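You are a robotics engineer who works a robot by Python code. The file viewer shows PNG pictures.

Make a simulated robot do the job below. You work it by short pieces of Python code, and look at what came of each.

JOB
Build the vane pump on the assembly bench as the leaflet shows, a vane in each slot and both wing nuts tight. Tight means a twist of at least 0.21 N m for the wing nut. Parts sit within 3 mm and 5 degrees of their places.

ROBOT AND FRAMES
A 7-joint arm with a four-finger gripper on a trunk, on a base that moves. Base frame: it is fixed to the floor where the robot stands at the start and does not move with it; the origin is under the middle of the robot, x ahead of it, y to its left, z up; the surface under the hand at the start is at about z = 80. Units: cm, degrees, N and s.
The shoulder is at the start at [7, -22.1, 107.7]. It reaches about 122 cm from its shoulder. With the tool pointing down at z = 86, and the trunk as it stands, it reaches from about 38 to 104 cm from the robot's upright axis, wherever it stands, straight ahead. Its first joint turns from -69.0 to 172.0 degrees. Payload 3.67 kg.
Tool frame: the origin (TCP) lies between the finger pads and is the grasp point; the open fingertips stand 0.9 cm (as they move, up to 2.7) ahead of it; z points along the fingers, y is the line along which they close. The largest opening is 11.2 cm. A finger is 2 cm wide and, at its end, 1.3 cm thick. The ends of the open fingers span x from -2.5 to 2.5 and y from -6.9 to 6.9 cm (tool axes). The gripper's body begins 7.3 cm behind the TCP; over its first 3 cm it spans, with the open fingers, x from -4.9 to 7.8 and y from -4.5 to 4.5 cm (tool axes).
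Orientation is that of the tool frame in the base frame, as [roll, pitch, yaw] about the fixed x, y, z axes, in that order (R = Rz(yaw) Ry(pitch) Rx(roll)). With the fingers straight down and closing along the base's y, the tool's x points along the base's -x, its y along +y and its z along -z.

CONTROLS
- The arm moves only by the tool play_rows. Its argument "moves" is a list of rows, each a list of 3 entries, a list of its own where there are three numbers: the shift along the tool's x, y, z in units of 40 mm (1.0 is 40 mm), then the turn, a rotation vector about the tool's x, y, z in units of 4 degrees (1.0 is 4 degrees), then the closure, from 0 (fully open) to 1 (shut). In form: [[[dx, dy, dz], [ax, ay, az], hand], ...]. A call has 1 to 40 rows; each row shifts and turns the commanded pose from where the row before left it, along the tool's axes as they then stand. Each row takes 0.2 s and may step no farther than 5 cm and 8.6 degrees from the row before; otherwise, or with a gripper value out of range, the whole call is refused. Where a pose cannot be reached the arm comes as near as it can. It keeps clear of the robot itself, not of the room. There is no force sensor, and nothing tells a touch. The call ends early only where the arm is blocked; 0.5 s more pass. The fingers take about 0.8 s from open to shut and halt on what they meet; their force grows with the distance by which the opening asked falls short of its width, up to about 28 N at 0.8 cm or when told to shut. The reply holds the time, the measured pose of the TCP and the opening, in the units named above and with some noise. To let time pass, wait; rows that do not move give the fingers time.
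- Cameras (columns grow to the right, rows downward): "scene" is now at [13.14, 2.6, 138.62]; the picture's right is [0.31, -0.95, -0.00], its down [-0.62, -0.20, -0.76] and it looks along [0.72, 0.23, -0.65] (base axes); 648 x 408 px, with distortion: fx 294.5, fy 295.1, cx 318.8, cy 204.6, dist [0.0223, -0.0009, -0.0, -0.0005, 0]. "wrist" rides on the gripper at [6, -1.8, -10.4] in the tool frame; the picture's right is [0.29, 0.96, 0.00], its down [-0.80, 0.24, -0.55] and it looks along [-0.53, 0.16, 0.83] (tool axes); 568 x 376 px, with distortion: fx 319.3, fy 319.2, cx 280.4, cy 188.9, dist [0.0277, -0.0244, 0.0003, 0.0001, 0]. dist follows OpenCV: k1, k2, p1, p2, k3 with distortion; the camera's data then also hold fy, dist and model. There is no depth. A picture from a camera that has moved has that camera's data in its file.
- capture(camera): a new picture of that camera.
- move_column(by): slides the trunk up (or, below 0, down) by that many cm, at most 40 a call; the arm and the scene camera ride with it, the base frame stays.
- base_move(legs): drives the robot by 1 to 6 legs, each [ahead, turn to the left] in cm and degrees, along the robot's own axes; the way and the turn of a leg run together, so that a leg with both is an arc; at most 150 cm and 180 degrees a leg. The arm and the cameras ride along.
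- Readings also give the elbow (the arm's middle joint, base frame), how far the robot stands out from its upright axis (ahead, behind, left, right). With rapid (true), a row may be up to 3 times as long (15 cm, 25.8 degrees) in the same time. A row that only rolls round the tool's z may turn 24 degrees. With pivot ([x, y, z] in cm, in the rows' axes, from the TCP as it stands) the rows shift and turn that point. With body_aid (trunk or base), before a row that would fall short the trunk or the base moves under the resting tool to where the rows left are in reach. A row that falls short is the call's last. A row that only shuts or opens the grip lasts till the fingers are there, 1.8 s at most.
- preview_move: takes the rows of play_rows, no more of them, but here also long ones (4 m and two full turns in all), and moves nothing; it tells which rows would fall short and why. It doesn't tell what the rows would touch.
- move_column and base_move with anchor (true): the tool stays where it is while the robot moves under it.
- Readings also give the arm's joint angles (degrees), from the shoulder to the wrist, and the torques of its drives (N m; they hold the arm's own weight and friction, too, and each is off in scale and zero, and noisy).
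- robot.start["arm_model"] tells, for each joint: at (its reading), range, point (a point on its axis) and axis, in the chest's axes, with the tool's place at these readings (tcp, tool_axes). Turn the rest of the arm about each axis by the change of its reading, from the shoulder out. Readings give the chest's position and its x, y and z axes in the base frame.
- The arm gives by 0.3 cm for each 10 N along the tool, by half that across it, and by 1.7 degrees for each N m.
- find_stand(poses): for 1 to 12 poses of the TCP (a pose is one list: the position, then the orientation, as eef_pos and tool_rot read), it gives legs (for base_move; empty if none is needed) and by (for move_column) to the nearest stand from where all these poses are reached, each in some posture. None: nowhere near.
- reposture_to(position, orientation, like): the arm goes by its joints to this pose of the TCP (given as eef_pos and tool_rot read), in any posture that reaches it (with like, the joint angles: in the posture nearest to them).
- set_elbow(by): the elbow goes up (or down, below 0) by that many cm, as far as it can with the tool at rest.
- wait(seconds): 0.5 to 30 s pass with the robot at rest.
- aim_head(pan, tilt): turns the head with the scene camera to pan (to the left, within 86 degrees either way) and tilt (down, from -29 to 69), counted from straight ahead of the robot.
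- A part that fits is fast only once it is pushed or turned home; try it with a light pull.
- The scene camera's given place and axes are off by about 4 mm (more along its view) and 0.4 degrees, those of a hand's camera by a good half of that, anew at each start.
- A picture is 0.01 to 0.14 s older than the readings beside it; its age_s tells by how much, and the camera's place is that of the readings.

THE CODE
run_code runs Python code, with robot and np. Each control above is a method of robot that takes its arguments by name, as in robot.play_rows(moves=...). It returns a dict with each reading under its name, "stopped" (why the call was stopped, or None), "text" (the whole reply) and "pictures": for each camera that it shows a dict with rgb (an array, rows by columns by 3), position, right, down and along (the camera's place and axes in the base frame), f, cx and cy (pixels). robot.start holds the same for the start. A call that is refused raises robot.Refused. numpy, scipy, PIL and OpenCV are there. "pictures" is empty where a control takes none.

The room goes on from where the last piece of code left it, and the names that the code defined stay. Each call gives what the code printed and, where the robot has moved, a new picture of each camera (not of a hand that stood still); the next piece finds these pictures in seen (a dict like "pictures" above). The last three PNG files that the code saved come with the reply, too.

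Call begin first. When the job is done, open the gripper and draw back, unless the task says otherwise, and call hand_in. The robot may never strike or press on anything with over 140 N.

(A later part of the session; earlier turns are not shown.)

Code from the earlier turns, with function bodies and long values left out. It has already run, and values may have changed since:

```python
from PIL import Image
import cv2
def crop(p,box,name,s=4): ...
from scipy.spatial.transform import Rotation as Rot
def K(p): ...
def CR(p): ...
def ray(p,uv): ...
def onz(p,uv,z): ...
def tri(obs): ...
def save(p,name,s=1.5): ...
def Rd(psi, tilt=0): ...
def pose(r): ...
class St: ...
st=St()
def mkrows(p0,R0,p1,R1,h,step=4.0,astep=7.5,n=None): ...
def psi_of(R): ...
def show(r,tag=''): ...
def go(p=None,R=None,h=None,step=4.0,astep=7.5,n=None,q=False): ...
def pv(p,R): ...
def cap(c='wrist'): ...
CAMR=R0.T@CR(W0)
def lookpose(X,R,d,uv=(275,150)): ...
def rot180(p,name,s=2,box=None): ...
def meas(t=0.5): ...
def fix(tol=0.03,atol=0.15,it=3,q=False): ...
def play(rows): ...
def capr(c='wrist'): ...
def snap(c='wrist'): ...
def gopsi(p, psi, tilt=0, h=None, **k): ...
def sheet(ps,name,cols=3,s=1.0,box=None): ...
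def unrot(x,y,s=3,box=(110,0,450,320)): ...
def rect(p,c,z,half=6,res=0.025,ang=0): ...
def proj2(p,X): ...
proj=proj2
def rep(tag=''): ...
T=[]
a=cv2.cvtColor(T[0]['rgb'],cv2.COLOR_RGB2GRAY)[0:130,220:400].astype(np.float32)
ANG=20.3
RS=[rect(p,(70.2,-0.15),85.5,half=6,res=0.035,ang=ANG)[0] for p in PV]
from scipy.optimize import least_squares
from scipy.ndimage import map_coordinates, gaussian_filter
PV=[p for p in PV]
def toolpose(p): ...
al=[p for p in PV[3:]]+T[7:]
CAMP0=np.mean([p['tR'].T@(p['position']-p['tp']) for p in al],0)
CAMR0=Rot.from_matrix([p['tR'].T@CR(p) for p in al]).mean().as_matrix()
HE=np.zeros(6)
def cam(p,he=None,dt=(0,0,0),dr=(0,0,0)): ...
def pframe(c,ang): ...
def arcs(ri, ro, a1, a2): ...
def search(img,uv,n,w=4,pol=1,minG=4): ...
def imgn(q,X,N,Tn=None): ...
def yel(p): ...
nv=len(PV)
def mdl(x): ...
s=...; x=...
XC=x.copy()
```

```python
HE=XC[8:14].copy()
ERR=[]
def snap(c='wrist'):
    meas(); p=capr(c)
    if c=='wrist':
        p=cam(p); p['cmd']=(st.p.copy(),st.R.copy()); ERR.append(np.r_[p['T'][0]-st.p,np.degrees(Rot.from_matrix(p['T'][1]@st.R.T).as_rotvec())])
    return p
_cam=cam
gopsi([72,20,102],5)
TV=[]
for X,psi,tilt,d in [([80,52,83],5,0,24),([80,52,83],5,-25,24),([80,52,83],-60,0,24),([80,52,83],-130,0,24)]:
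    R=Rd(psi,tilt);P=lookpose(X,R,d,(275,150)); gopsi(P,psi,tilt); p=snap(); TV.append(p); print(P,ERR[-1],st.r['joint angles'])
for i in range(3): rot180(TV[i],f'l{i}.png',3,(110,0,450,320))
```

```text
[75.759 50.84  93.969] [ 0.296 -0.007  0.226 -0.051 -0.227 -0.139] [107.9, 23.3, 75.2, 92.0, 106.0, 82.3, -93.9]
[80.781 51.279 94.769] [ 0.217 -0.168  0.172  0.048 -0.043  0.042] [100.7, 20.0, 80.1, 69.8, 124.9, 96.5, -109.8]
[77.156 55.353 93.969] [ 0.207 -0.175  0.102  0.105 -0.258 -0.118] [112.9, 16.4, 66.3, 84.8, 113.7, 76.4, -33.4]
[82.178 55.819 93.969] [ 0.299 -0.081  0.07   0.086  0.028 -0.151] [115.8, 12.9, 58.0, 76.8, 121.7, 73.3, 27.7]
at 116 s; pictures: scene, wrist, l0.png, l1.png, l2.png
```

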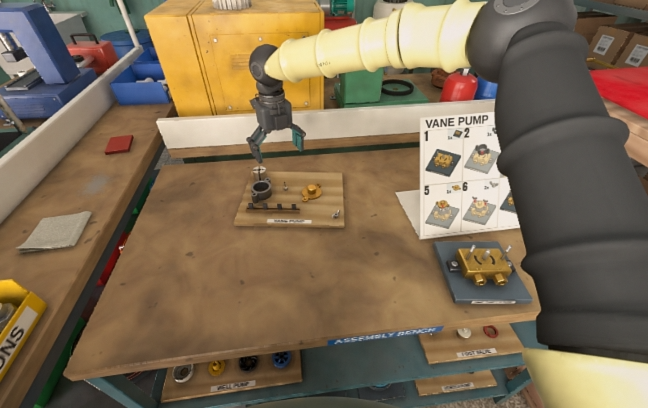

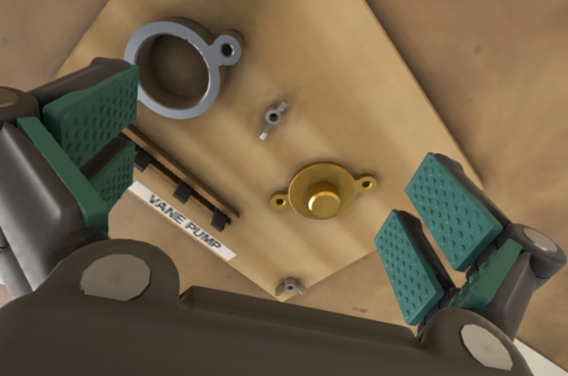

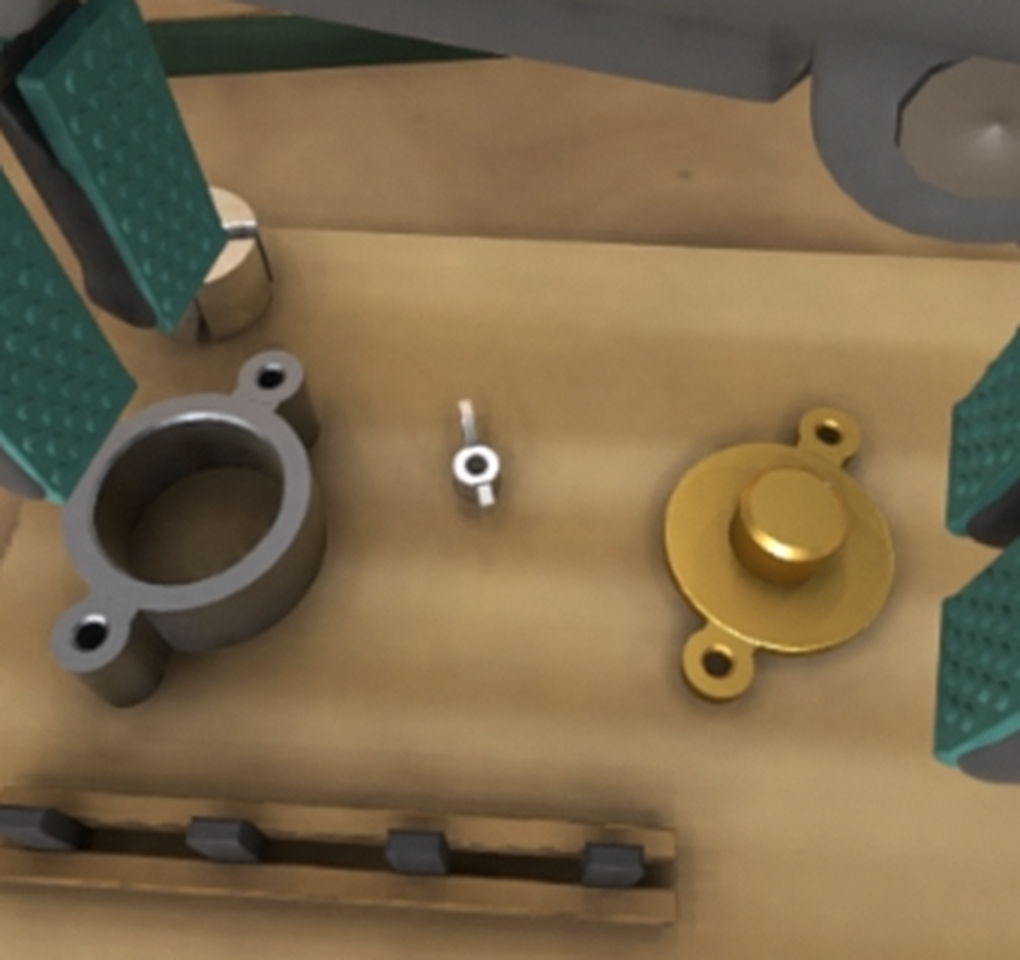

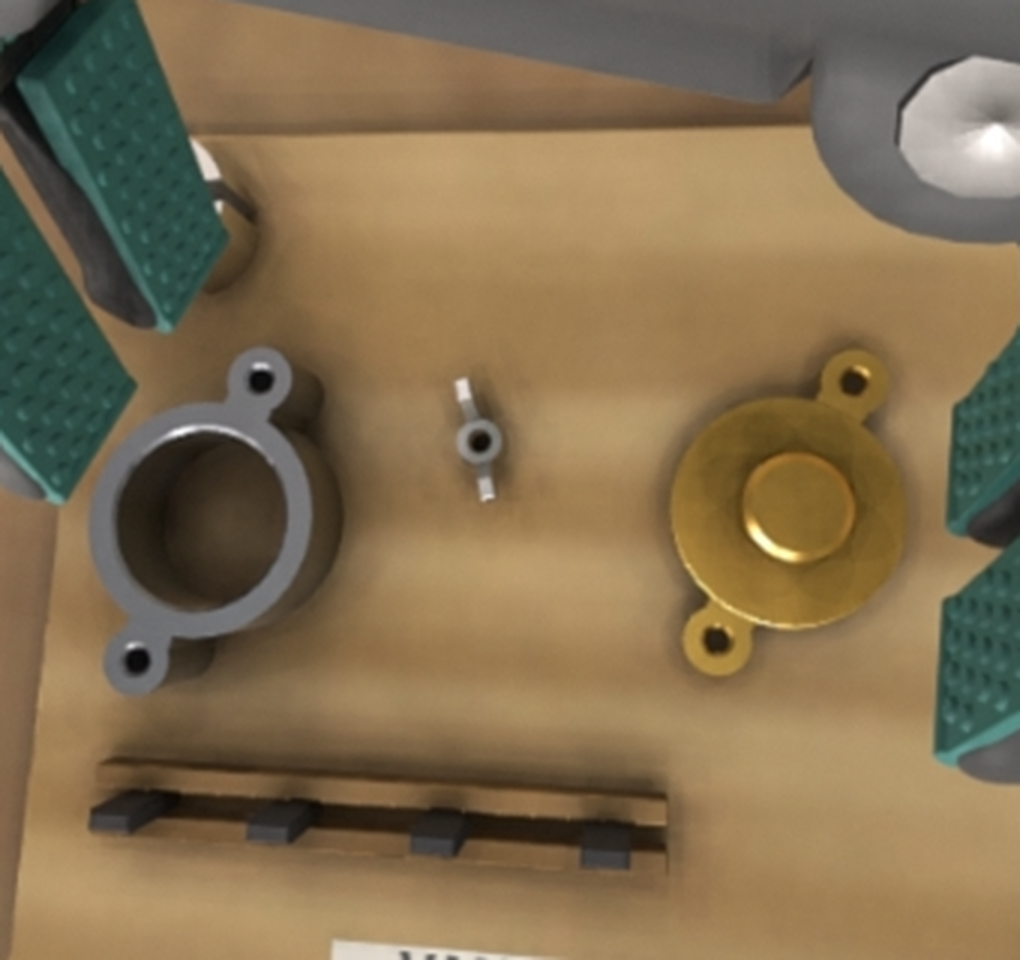

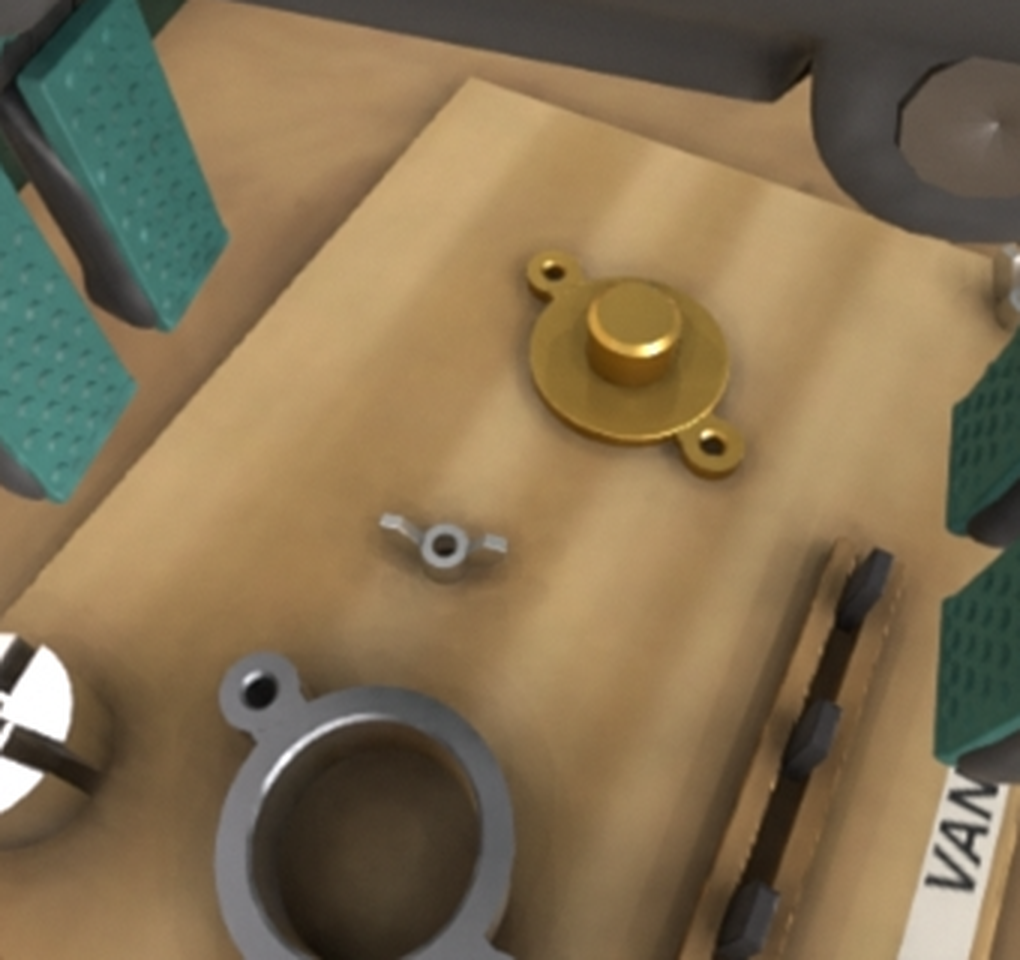

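```python
def rebase(n=4):
    e=np.mean(ERR[-n:],0); st.p=st.p+e[:3]; st.R=Rot.from_rotvec(np.radians(e[3:])).as_matrix()@st.R; print('rebase',e); ERR.clear()
rebase(4)
def grip(h,n=1):
    r=play([[[0,0,0],[0,0,0],float(h)]]*n); st.h=h; return r['width']
gopsi([72,46,96],-60)
G={}
for h in [0.3,0.5,0.7,0.85,1.0]:
    grip(h); G[h]=snap(); print(h,G[h]['w'])
sheet(list(G.values()),'a.png',2,1.2)
crop(G[1.0],(150,60,450,340),'b.png',3.5)
s=cap('scene'); uv=proj(s,st.p)[0]; crop(s,(int(uv[0])-40,int(uv[1])-60,int(uv[0])+40,int(uv[1])+20),'c.png',10)
```

```text
rebase [ 0.255 -0.108  0.143  0.047 -0.125 -0.091]
0.3 7.8
0.5 5.6
0.7 3.39
0.85 1.67
1.0 0.0
at 124 s; pictures: scene, wrist, a.png, b.png, c.png
```

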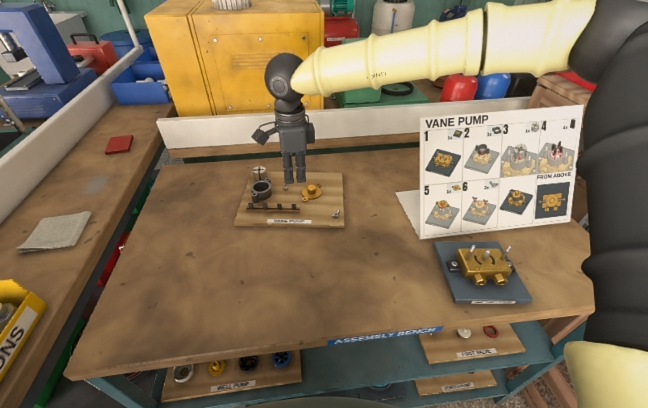

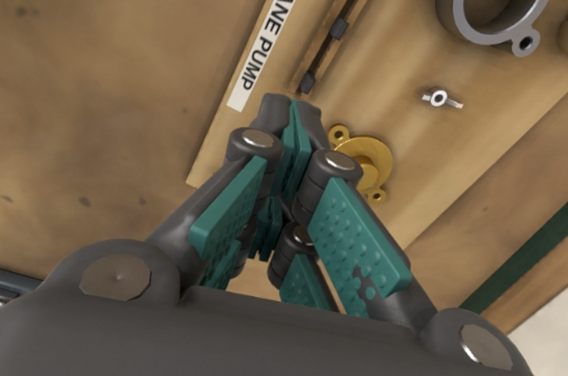

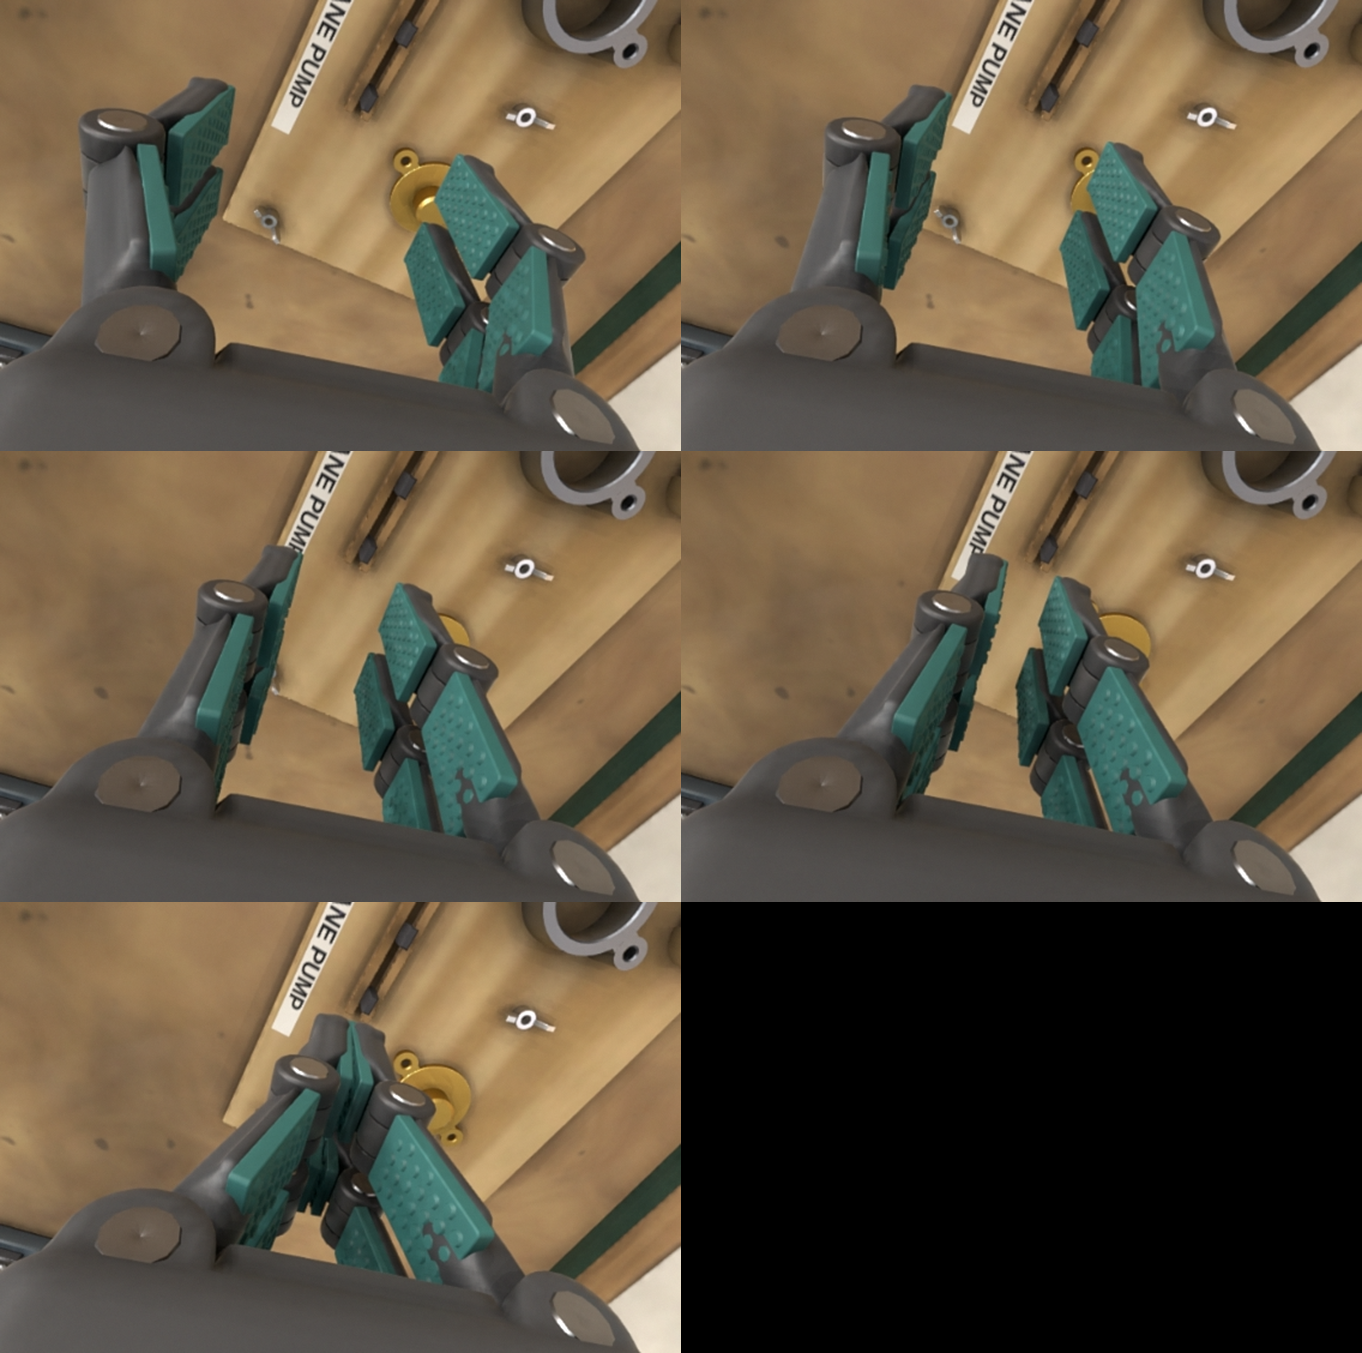

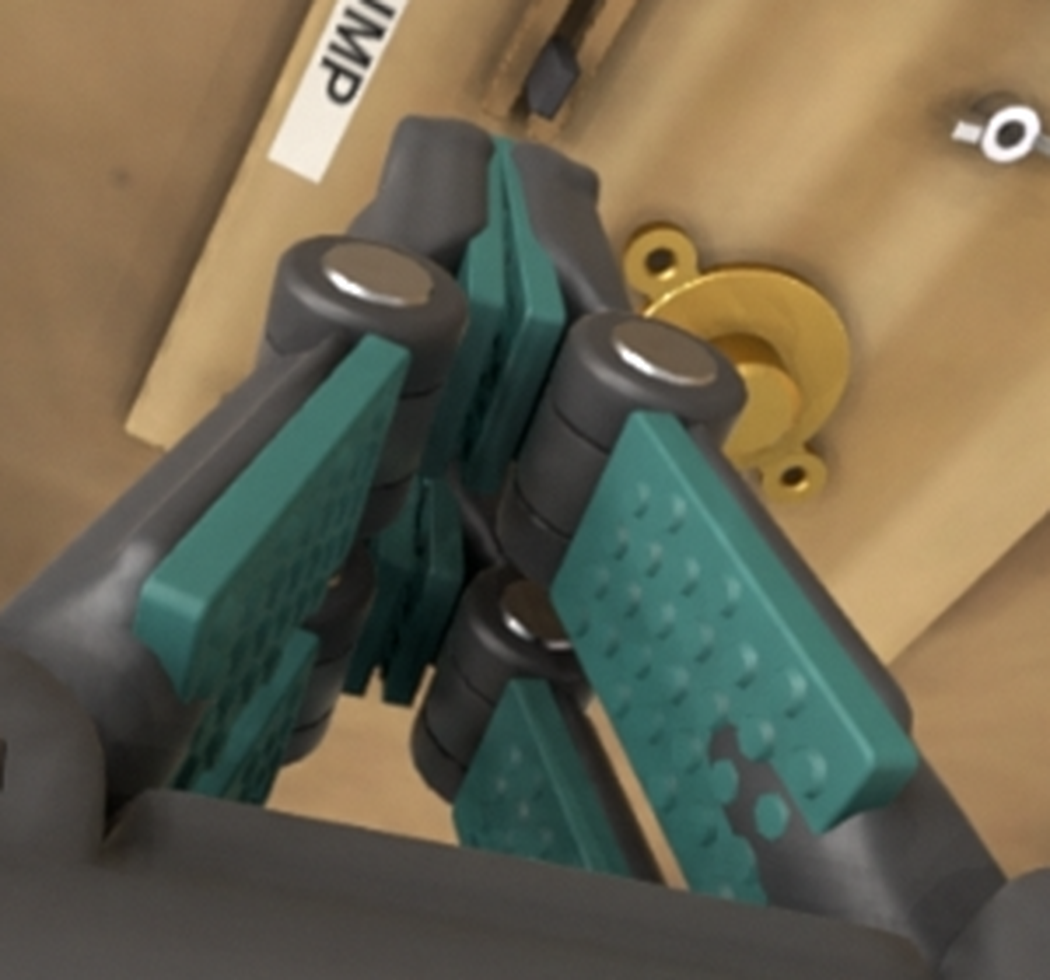

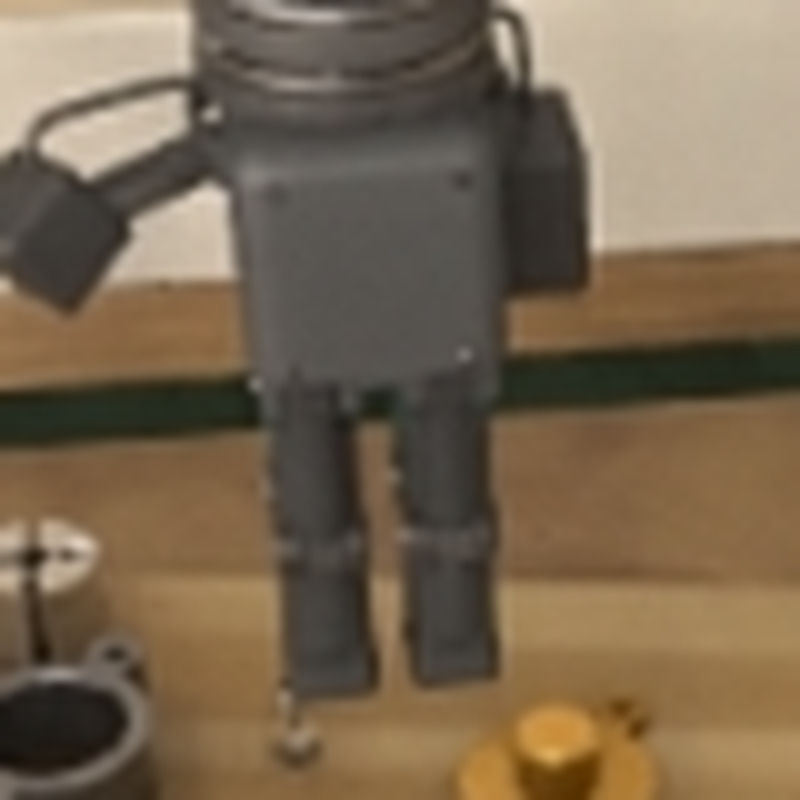

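```python
def toolcam(p):
    q=dict(p); Rc=Rot.from_rotvec(np.radians(HE[3:])).as_matrix()@CAMR0
    q['position']=CAMP0+HE[:3]; q['right'],q['down'],q['along']=Rc.T; return q
def onplane(p,uv,ax,v):
    o,d=ray(p,uv); return o+d*(v-o[ax])/d[ax]
def zoom(p,c,half,name=None,s=None,grid=True,marks=(),gamma=1.0):
    # crop around pixel c with pixel-coordinate ticks
    from PIL import ImageDraw
    a=p['rgb'] if isinstance(p,dict) else p
    hx,hy=(half,half) if np.isscalar(half) else half
    s=s or int(1000/(2*max(hx,hy))); x0=int(round(c[0]-hx));y0=int(round(c[1]-hy))
    im=Image.fromarray(a).crop((x0,y0,x0+2*hx,y0+2*hy)).resize((2*hx*s,2*hy*s),Image.BICUBIC)
    if gamma!=1: im=Image.fromarray((255*(np.array(im)/255.)**gamma).astype(np.uint8))
    d=ImageDraw.Draw(im)
    f=lambda u:((u[0]-x0+.5)*s-.5,(u[1]-y0+.5)*s-.5)
    for m in marks:
        pts,col=m[:2]; pts=np.atleast_2d(pts)
        if len(m)>2: d.line([f(u) for u in pts],fill=col,width=1)
        else:
            for u in pts: X,Y=f(u); d.ellipse([X-1.5,Y-1.5,X+1.5,Y+1.5],fill=col)
    print('zoom',name,'x0,y0,s=',x0,y0,s)
    if name: im.save(name)
    return np.array(im)
def Z(x0,y0,s): return lambda X,Y:((X+.5)/s-.5+x0,(Y+.5)/s-.5+y0)
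zoom(G[0.85],(295,190),(100,110),'a.png',5,gamma=.7)
zoom(G[0.5],(300,185),(130,130),'b.png',4,gamma=.7)
zoom(TV[0],(290,200),(220,150),'c.png',3,gamma=.8)
```

```text
zoom a.png x0,y0,s= 195 80 5
zoom b.png x0,y0,s= 170 55 4
zoom c.png x0,y0,s= 70 50 3
at 124 s; pictures: a.png, b.png, c.png
```

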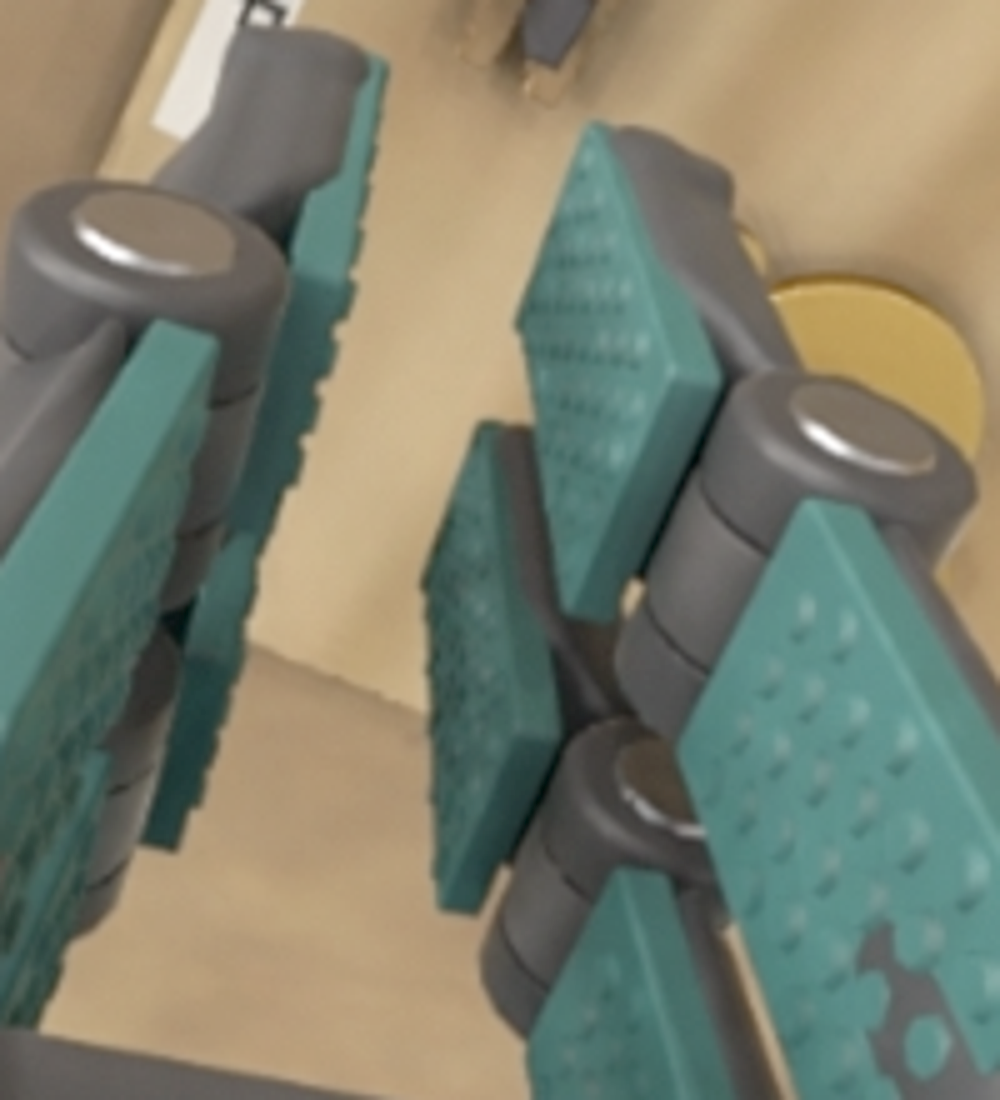

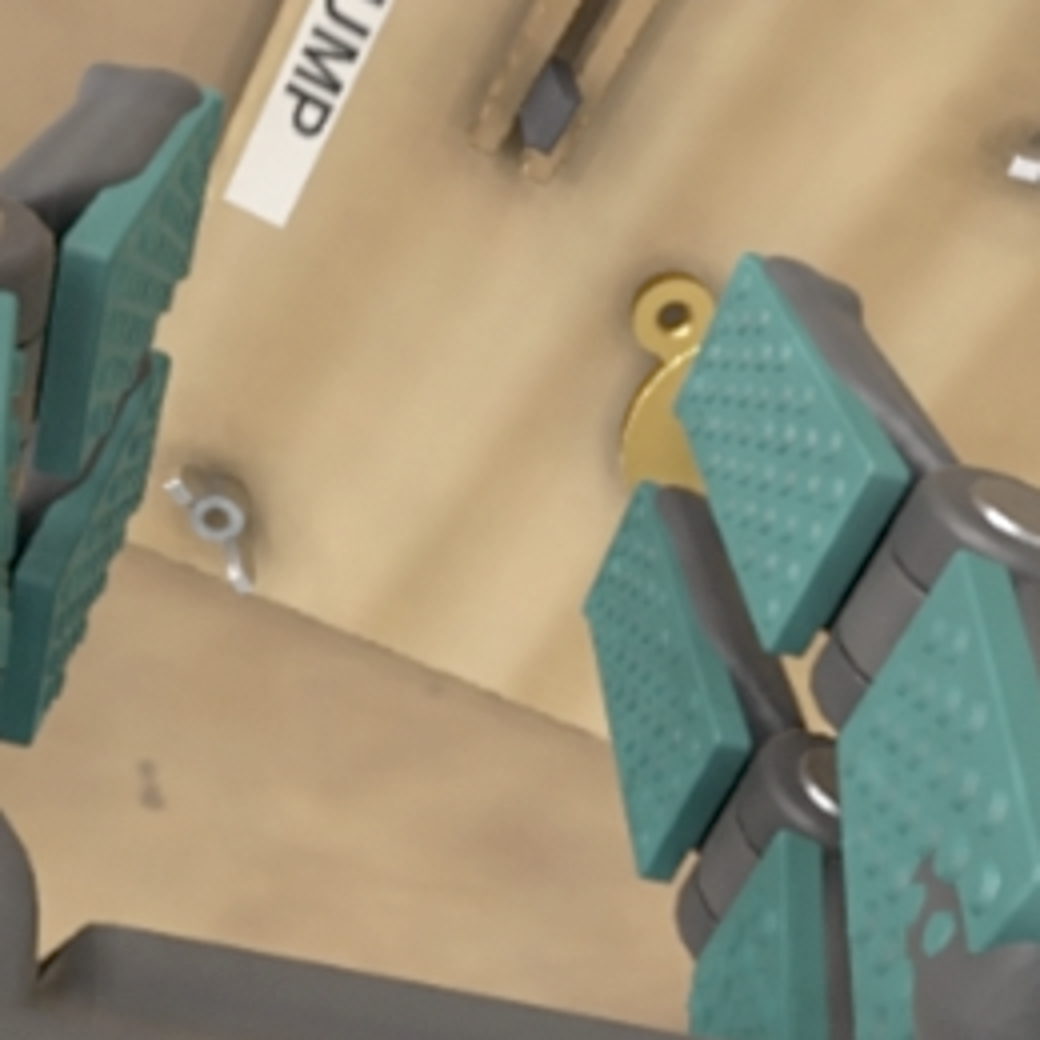

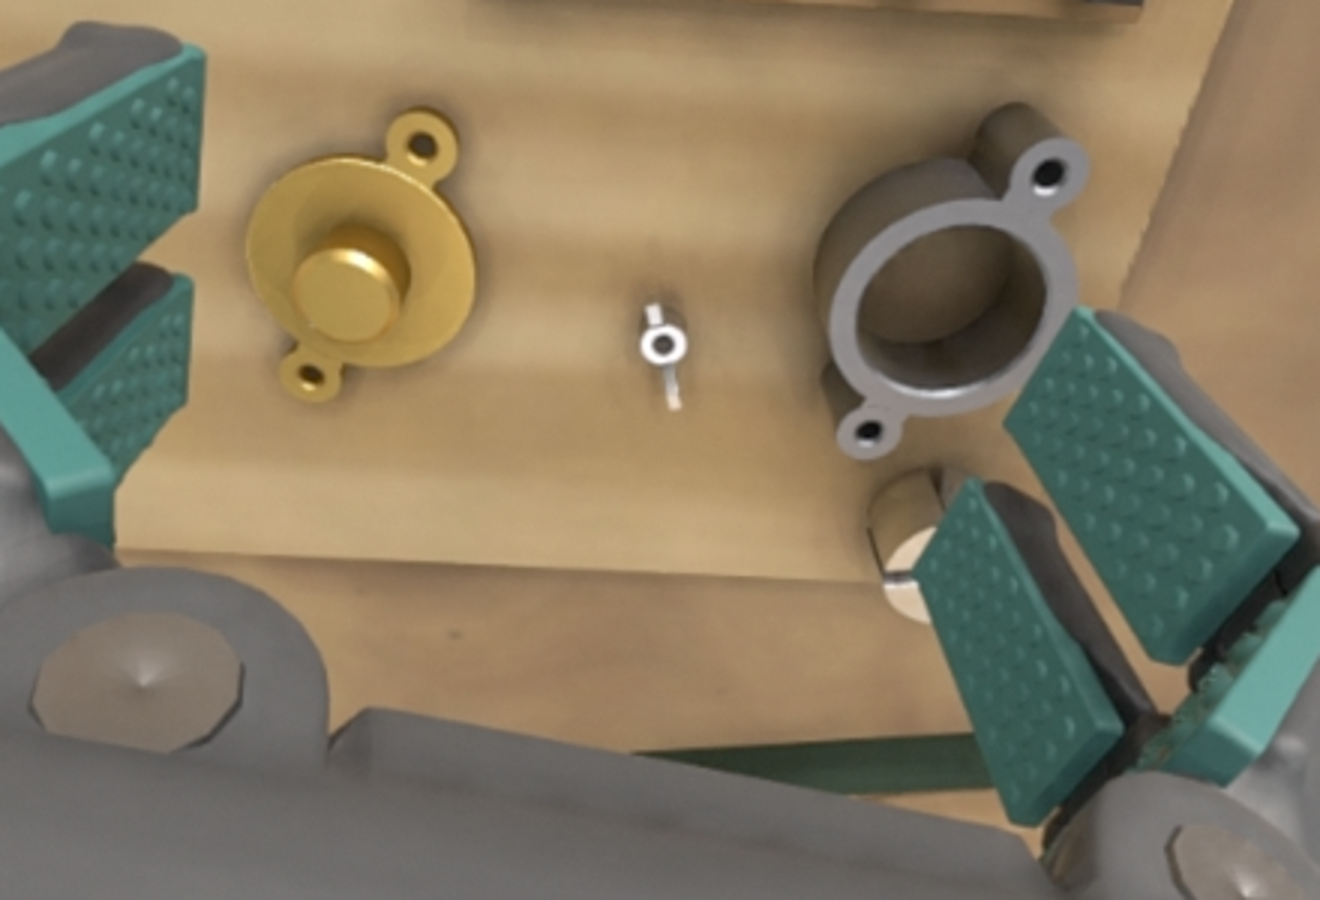

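```python
tc=toolcam(G[0.5])
for w,z,pts in [(11.19,Z(70,50,3),[(1080,308),(1004,424),(970,480),(915,570),(1278,538),(1158,658),(1098,733),(1010,820)]),
                (5.6,Z(170,55,4),[(748,254),(674,406),(642,482),(584,608),(876,470),(770,650),(718,745),(642,877)]),
                (1.67,Z(195,80,5),[(592,123),(516,324),(482,422),(421,584),(672,378),(563,614),(520,737),(440,908)])]:
    print(w)
    for u in pts: print(onplane(tc,z(*u),1,w/2))
for w,z,pts in [(11.19,Z(70,50,3),[(205,52),(197,210),(192,280),(186,402)]),(5.6,Z(170,55,4),[(222,93),(188,275),(170,355)])]:
    print(w)
    for u in pts: print(onplane(tc,z(*u),1,-w/2))
# symmetric pair solve (no width assumed)
def sym(ul,ur):
    f=lambda x:np.r_[proj(tc,[x[0],-x[1],x[2]])[0]-ul,proj(tc,[x[0],x[1],x[2]])[0]-ur]
    s=least_squares(f,[2.5,3,2]); return s.x,s.fun
z=Z(70,50,3);print(sym(z(205,52),z(1080,308)),sym(z(197,210),z(1004,424)),sym(z(186,402),z(915,570)))
z=Z(170,55,4);print(sym(z(222,93),z(748,254)))
z=Z(195,80,5);print(sym(z(388,62),z(592,123)), onplane(tc,z(592,123),0,2.45), onplane(tc,z(388,62),0,2.45))
print(onplane(tc,(293,99),0,2.45),onplane(tc,(293,99),2,2.7))
```

```text
11.19
[2.553 5.595 0.863]
[0.577 5.595 0.931]
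[-0.46   5.595  0.911]
[-2.318  5.595  0.886]
[ 2.562  5.595 -3.769]
[ 0.764  5.595 -3.641]
[-0.402  5.595 -3.69 ]
[-2.243  5.595 -3.559]
5.6
[2.558 2.8   2.456]
[0.583 2.8   2.61 ]
[-0.437  2.8    2.533]
[-2.419  2.8    2.569]
[ 2.65   2.8   -2.203]
[ 0.798  2.8   -2.148]
[-0.292  2.8   -2.172]
[-2.085  2.8   -2.144]
1.67
[2.572 0.835 2.529]
[0.597 0.835 2.642]
[-0.415  0.835  2.565]
[-2.411  0.835  2.657]
[ 2.718  0.835 -2.314]
[ 0.861  0.835 -2.178]
[-0.04   0.835 -2.38 ]
[-1.857  0.835 -2.246]
11.19
[ 2.583 -5.595  0.758]
[ 0.64  -5.595  0.762]
[-0.323 -5.595  0.714]
[-2.27  -5.595  0.733]
5.6
[ 2.824 -2.8    1.646]
[ 0.863 -2.8    1.893]
[ 0.037 -2.8    1.667]
(array([2.511, 5.669, 0.977]), array([ 0.019, -0.063, -0.021,  0.074])) (array([0.475, 5.71 , 1.105]), array([ 0.065, -0.242, -0.074,  0.279])) (array([-2.452,  5.686,  1.01 ]), array([ 0.133, -0.567, -0.153,  0.643]))
(array([2.49 , 2.896, 2.737]), array([-0.097,  0.319,  0.102, -0.342]))
(array([2.461, 0.909, 2.901]), array([ 0.01 , -0.034, -0.01 ,  0.035])) [2.45  0.917 2.945] [ 2.45  -0.906  2.935]
[2.45  0.009 2.834] [ 2.49  -0.008  2.7  ]
at 124 s; pictures: none, as the robot has not moved
```

```python
z=Z(70,50,3)
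def T3(n,a,extra=[]):
    o=[(TV[i],unrot(*u)) for i,u in enumerate(a) if u is not None]+extra
    X,e=tri(o); print(n,X,np.round(e,1).tolist()); return X
rh1=T3('ring near hole',[(91,633),(136,660)])
rh2=T3('ring far hole',[(270,377),(260,379),(258,689)],[(TV[3],(227,48.5))])
ch1=T3('cover near',[(717,663),(716,640),(712,444)],[(TV[3],(279,201.5))])
ch2=T3('cover far',[(828,433),(853,381),(553,272)],[(TV[3],(367.5,183))])
ck=T3('knob',[(793,514),(799,506),(634,316)],[(TV[3],(322.5,205))])
n1=T3('nut1',[(476,465),(479,441),(443,546)],[(TV[3],(273,116.5))])
T3('wing far',[(465,405),(462,386),(388,522)]);T3('wing near',[(487,498),(487,493),(498,543)])
T3('vane4',[(611,877),(604,861),(882,573)]);T3('vane3',[(412,865),(434,846),(828,730)]);T3('vane2',[(215,849),(271,833),(762,920)]);T3('vane1',[(18,836),(112,823)])
print(np.linalg.norm(rh1-rh2),np.linalg.norm(ch1-ch2))
T3('tray corner',[None,None,(472,77)],[(TV[3],(483,187))])
T3('tray corner2',[None,None,None],[(TV[3],(279,300)),(G[0.3],(223/1.2,219/1.2))])
print(tri([(TV[3],(290,287)),(G[0.5],Z(170,55,4)(216,516))]))
```

```text
ring near hole [73.217 59.603 84.277] [[-0.7, -0.2], [0.7, 0.1]]
ring far hole [80.827 59.643 83.739] [[-0.2, -1.0], [0.5, 1.9], [0.1, -0.8], [-0.1, 1.7]]
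cover near [78.584 46.518 81.584] [[0.0, -0.8], [0.7, 1.5], [-0.3, -0.6], [0.4, 1.0]]
cover far [86.19  45.247 81.442] [[-0.2, -0.9], [-0.1, 2.1], [0.4, -0.4], [-0.9, 1.1]]
knob [82.294 45.874 83.288] [[-0.1, -0.2], [1.2, 1.0], [-0.7, -0.9], [1.1, 0.9]]
nut1 [81.327 54.018 81.855] [[0.1, -1.0], [0.5, 1.8], [-0.2, -0.3], [0.0, 1.1]]
wing far [82.417 54.769 82.865] [[0.1, -1.0], [0.8, 1.2], [-0.6, 0.7]]
wing near [80.055 53.16  82.872] [[0.2, -0.7], [0.6, 1.5], [-1.1, 0.4]]
vane4 [73.045 47.515 83.6  ] [[-1.4, 1.4], [0.5, 0.4], [-1.2, -1.3]]
vane3 [71.791 51.284 83.472] [[-1.2, 1.3], [0.3, 0.2], [-1.0, -1.3]]
vane2 [70.561 55.099 83.447] [[-0.9, 0.6], [0.3, 0.4], [-0.9, -0.9]]
vane1 [69.269 58.895 83.532] [[-0.4, -0.1], [0.3, 0.0]]
7.629066683723489 7.713204861855745
tray corner [95.599 40.218 80.705] [[0.4, -0.8], [0.6, 1.0]]
tray corner2 [72.903 33.191 80.965] [[1.3, 1.4], [0.4, -2.2]]
(array([75.26 , 35.963, 81.812]), [array([0.2, 0.2]), array([ 0.1, -0.3])])
at 124 s; pictures: none, as the robot has not moved
```

```python
grip(0)
RV=[]
for X,psi,tilt,d in [([80,61,83.5],0,0,19),([80,61,83.5],0,-30,19),([80,61,83.5],-90,0,19),([80,61,83.5],-90,-30,19),([80,61,83.5],-180,0,19),([80,61,83.5],60,0,19)]:
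    R=Rd(psi,tilt);P=lookpose(X,R,d,(275,160)); gopsi(P,psi,tilt); p=snap(); RV.append(p); print(P,ERR[-1],st.r['joint angles'])
sheet(RV,'a.png',3,1.6,(130,10,430,290))
```

```text
[77.344 60.634 89.728] [ 0.104  0.126  0.12  -0.267  0.111 -0.205] [105.1, 11.7, 71.9, 77.3, 108.0, 79.4, -92.8]
[80.814 60.634 90.222] [-0.067 -0.124  0.006 -0.133 -0.024 -0.086] [95.7, 8.7, 80.2, 53.4, 127.9, 96.8, -109.6]
[79.634 63.656 89.728] [ 0.04  -0.072  0.076 -0.059 -0.194 -0.094] [110.9, 4.9, 59.6, 69.6, 120.5, 72.8, -10.2]
[79.634 60.186 90.222] [-0.047  0.071  0.098 -0.133  0.017 -0.202] [110.0, 22.4, 63.6, 90.0, 112.5, 42.8, -5.7]
[82.656 61.366 89.728] [-0.062  0.034 -0.017 -0.286 -0.238 -0.106] [116.7, 2.2, 46.6, 68.7, 133.6, 66.8, 71.9]
[78.989 58.517 89.728] [ 0.038  0.059  0.083  0.037 -0.267  0.095] [103.8, 14.5, 73.8, 78.5, 105.6, 80.5, -153.6]
at 146 s; pictures: scene, wrist, a.png
```

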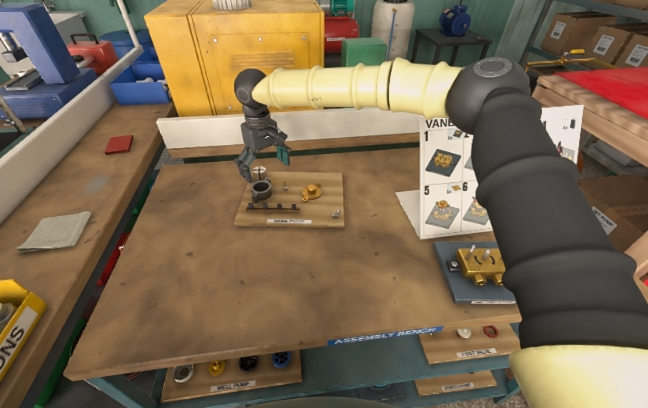

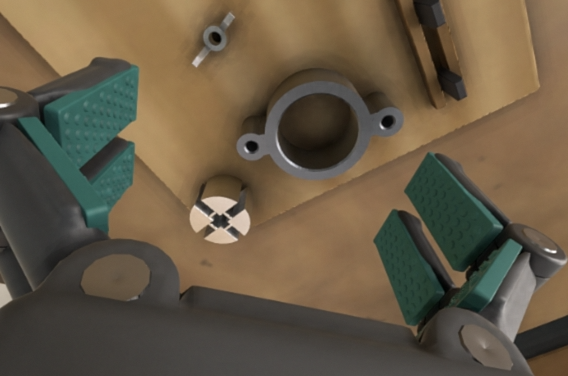

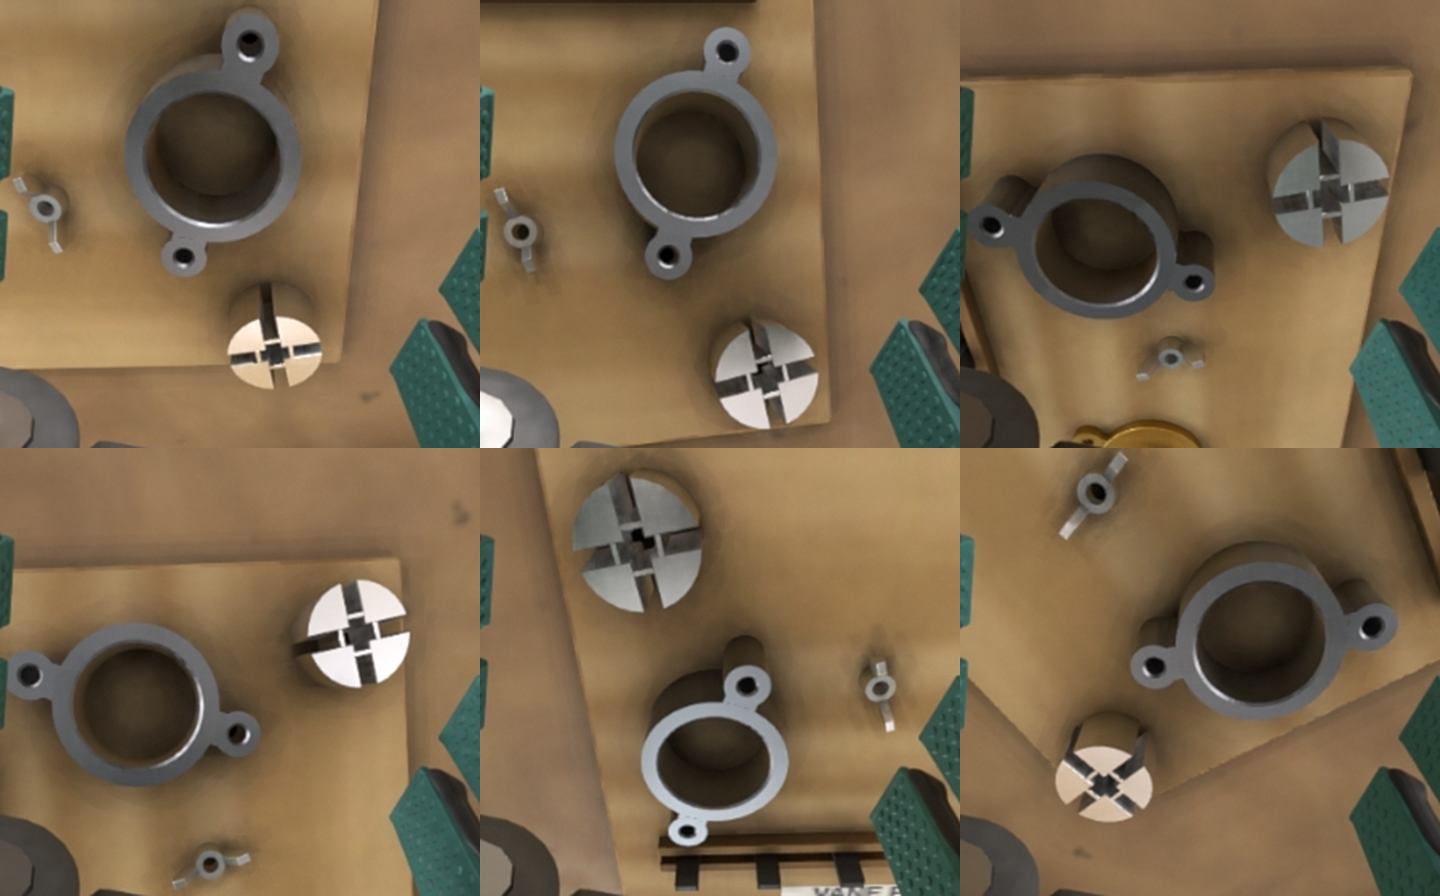

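```python
def csearch(p,uv,n,w,minG=8,fn=None,pol=0):
    a=p['rgb'].astype(float)
    if fn is not None: return search(gaussian_filter(fn(a),0.5),uv,n,w,pol,minG)
    s=np.arange(-w-1,w+1.01,0.25); pts=uv[:,None,:]+s[None,:,None]*n[:,None,:]; g=0
    for c in range(3):
        v=map_coordinates(gaussian_filter(a[...,c],0.5),[pts[...,1],pts[...,0]],order=3,mode='nearest'); g=g+(v[:,4:]-v[:,:-4])**2
    g=np.sqrt(g/3); s2=s[2:-2]
    i=g[:,1:-1].argmax(1)+1; k=np.arange(len(i)); A,b,C=g[k,i-1],g[k,i],g[k,i+1]
    off=s2[i]+np.clip(0.5*(A-C)/(A-2*b+C-1e-9),-1,1)*0.25
    ok=(b>minG)&(b>=A)&(b>=C)&(uv[:,0]>2)&(uv[:,0]<a.shape[1]-3)&(uv[:,1]>2)&(uv[:,1]<a.shape[0]-3)
    return uv+off[:,None]*n,ok,b
def circ(c,r,a0=0,a1=360,n=40,sg=1):
    a=np.radians(np.linspace(a0,a1,n)); e=np.stack([np.cos(a),np.sin(a),0*a],1); return np.array(c,float)+r*e,e*sg
def cat(l): return np.concatenate([a for a,b in l]),np.concatenate([b for a,b in l])
def ringm(ro,re,d,ecc=0):
    return cat([circ([0,ecc,0],ro,22,158,30),circ([0,ecc,0],ro,202,338,30),circ([d,0,0],re,-115,115,20),circ([-d,0,0],re,65,295,20)])
def place(PN,c,ang):
    c,B=pframe(c,ang); return c+PN[0]@B,PN[1]@B
def rob(d): return np.sign(d)*np.sqrt(np.log1p(d*d))
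def mvfit(views,mdl,x0,ws=(5,3,2,1.5),he=False,fn=None,pol=0,minG=8,sig=0.05,prior=None,extra=None,verbose=True):
    nv=len(views);m=len(x0); x=np.r_[x0,HE,np.zeros(3*nv)]
    for w in ws:
        X,N=mdl(x[:m]);O=[]
        for i,p in enumerate(views):
            q=cam(p,x[m:m+6],x[m+6+3*i:m+9+3*i]); uv,n=imgn(q,X,N); e,ok,b=csearch(p,uv,n,w,minG,fn,pol); O.append((e,n,ok))
        def res(x):
            X,N=mdl(x[:m]);r=[]
            for i,p in enumerate(views):
                q=cam(p,x[m:m+6],x[m+6+3*i:m+9+3*i]); e,n,ok=O[i]; r.append(rob(((proj(q,X)-e)*n).sum(1)[ok]/max(0.3,w/5)))
            r+=[(x[m:m+6]-(0 if he else HE))/(0.25 if he else 1e-3),x[m+6:]/sig]
            if prior is not None: r.append((x[:m]-x0)/np.array(prior))
            return np.concatenate(r)
        s=least_squares(res,x,max_nfev=15); x=s.x
    sd=np.sqrt(np.diag(np.linalg.pinv(s.jac.T@s.jac)))
    if verbose: print('cost',round(s.cost,1),'n',sum(o[2].sum() for o in O),x[:m],'sd',sd[:m]); 
    if he: print('he',x[m:m+6],sd[m:m+6])
    if verbose: print('dt',x[m+6:].reshape(-1,3).round(2).tolist())
    return x[:m],[cam(p,x[m:m+6],x[m+6+3*i:m+9+3*i]) for i,p in enumerate(views)]
mr=lambda x:place(ringm(*x[4:8]),x[:3],x[3])
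blue=lambda a:a[...,2]
xr,qs=mvfit(RV+TV[:2],mr,[77.05,59.65,83.8,0.3,2.8,0.78,3.82,0],he=True,fn=blue,pol=-1,minG=6)
def over(qs,X,name,half=70,s=3,cols=3,**k):
    import io,contextlib
    with contextlib.redirect_stdout(io.StringIO()):
        l=[zoom(q,proj(q,X).mean(0),half,None,s,marks=[(proj(q,X),'red')],**k) for q in qs]
    sheet(l,name,cols)
over(qs[:6],mr(xr)[0],'a.png',90,3)
```

```text
cost 123.9 n 691 [77.014 59.76  84.098 -1.895  2.951  0.855  3.799 -0.001] sd [0.025 0.022 0.074 0.162 0.012 0.004 0.016 0.002]
he [ 0.32   0.138 -0.417  0.028  0.08  -0.103] [0.05  0.038 0.096 0.072 0.074 0.161]
dt [[-0.05, -0.1, -0.03], [0.05, -0.01, 0.07], [0.02, 0.03, -0.03], [0.04, 0.03, 0.0], [-0.08, -0.01, 0.02], [0.02, 0.01, -0.03], [-0.04, -0.03, -0.02], [0.03, 0.08, 0.03]]
at 146 s; pictures: a.png
```

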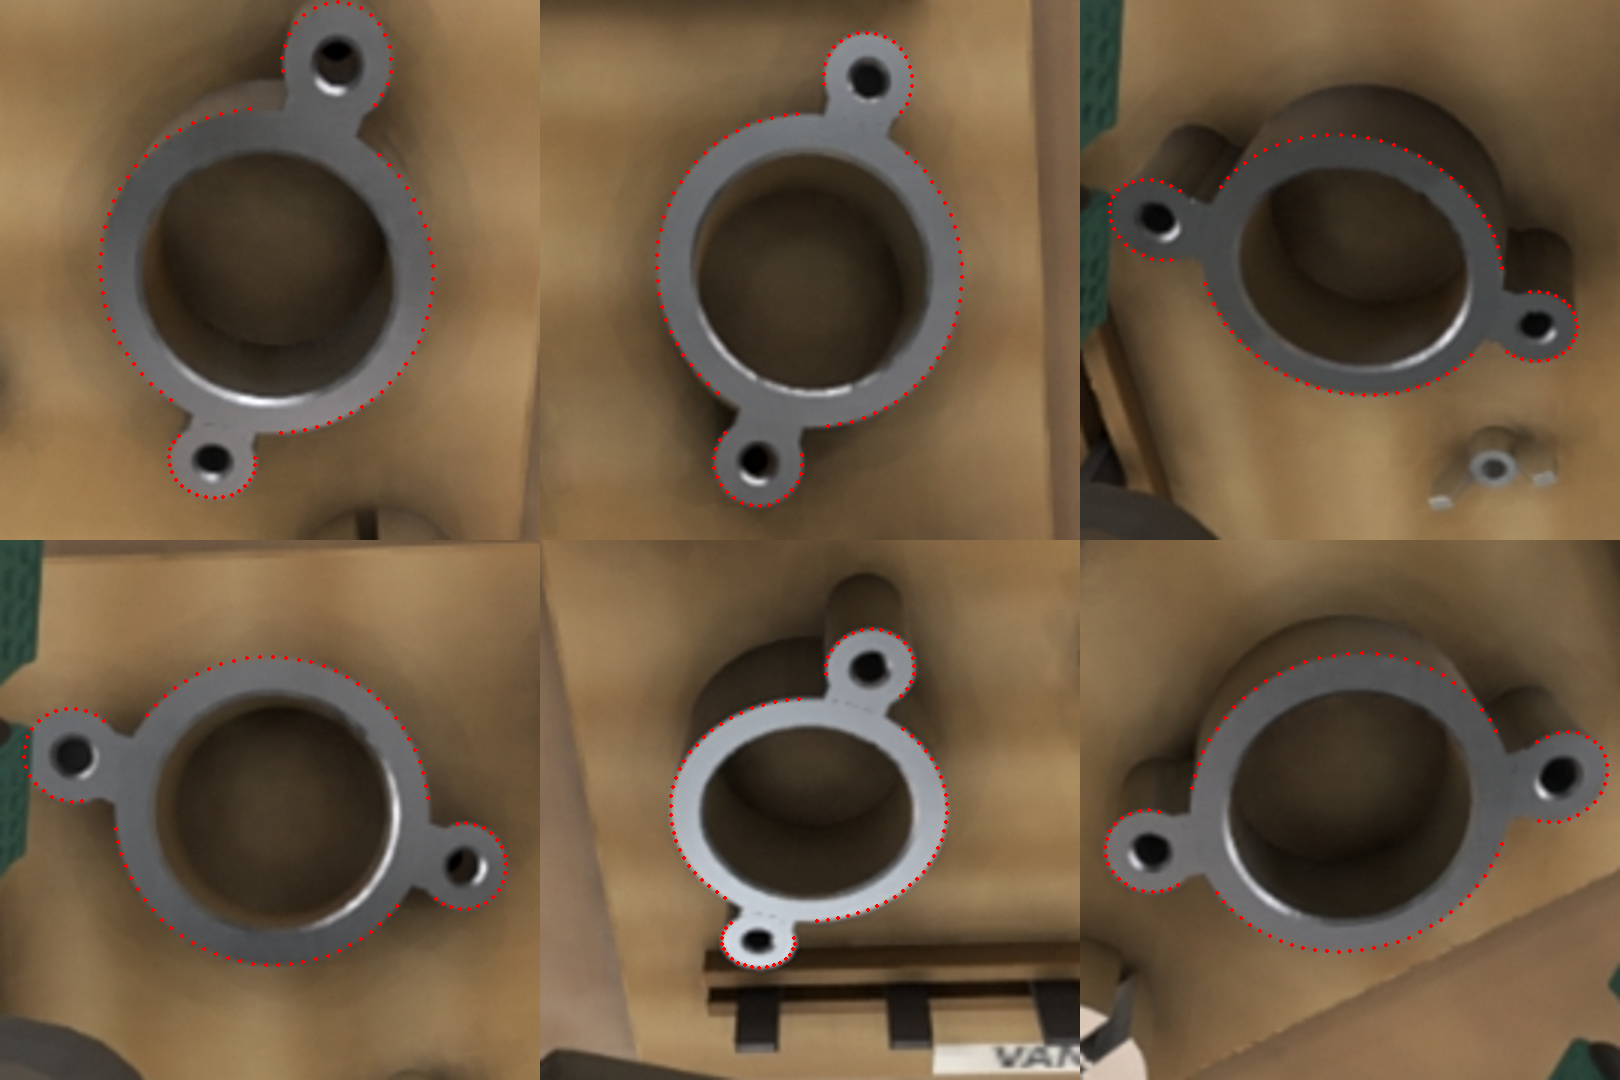

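```python
HE=np.array([0.32,0.125,-0.30,0.02,0.09,-0.09])
xr,RQ=mvfit(RV+TV[:2],mr,xr,ws=(3,2,1.5),fn=blue,pol=-1,minG=6)
ma=lambda x:place(arcs(*x[4:8]),x[:3],x[3])
yl=lambda a:a[...,0]*.6+a[...,1]*.4
xa,PQ=mvfit(PV,ma,XC[:8]+[0,0,.15,0,0,0,0,0],ws=(3,2,1.5),fn=yl,pol=1,minG=14)
def rectm(q,c,z,half,res,ang,name=None,marks=(),gamma=1):
    im,_=rect(q,c,z,half,res,ang); return im
# vertical-plane rectification through the stud line
def vrect(q,c,ang,hw=5,z0=84.5,z1=90.5,res=0.008,off=0):
    a=np.radians(ang); f=np.array([np.cos(a),np.sin(a)]); rgt=np.array([np.sin(a),-np.cos(a)])
    U,V=np.meshgrid(np.arange(-hw,hw,res),np.arange(z1,z0,-res))
    X=np.stack([c[0]+U*rgt[0]+off*f[0],c[1]+U*rgt[1]+off*f[1],V],-1); uv=proj(q,X.reshape(-1,3)).reshape(*U.shape,2).astype(np.float32)
    return cv2.remap(q['rgb'],uv[...,0],uv[...,1],cv2.INTER_CUBIC)
sheet([vrect(PQ[0],xa,xa[3],res=.01),vrect(PQ[7],xa,xa[3],res=.01)],'a.png',1)
sheet([rect(RQ[i],(83.1,63.6),83.9,2.5,.01,0)[0] for i in range(6)],'b.png',3)
```

```text
cost 124.0 n 691 [76.998 59.763 83.976 -1.911  2.953  0.856  3.801 -0.001] sd [0.018 0.018 0.04  0.024 0.006 0.002 0.008 0.002]
dt [[-0.07, -0.08, -0.03], [0.1, -0.0, 0.06], [0.02, 0.03, -0.03], [0.03, -0.03, -0.01], [-0.09, -0.02, 0.03], [-0.01, 0.01, -0.03], [-0.06, -0.02, -0.02], [0.07, 0.1, 0.03]]
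cost 57.4 n 1012 [ 70.058  -0.028  85.158  20.614   1.61    2.131  29.533 -49.623] sd [0.014 0.014 0.032 0.051 0.003 0.003 0.094 0.084]
dt [[-0.0, 0.05, 0.01], [-0.04, 0.02, 0.02], [0.05, 0.02, 0.04], [0.07, -0.09, -0.04], [0.02, -0.02, -0.02], [0.06, -0.02, -0.0], [-0.05, 0.04, -0.01], [-0.03, 0.04, 0.03], [0.01, -0.02, -0.02], [0.03, 0.01, 0.0], [-0.06, -0.05, 0.02], [0.01, -0.01, 0.0], [-0.07, 0.03, -0.03]]
at 146 s; pictures: a.png, b.png
```

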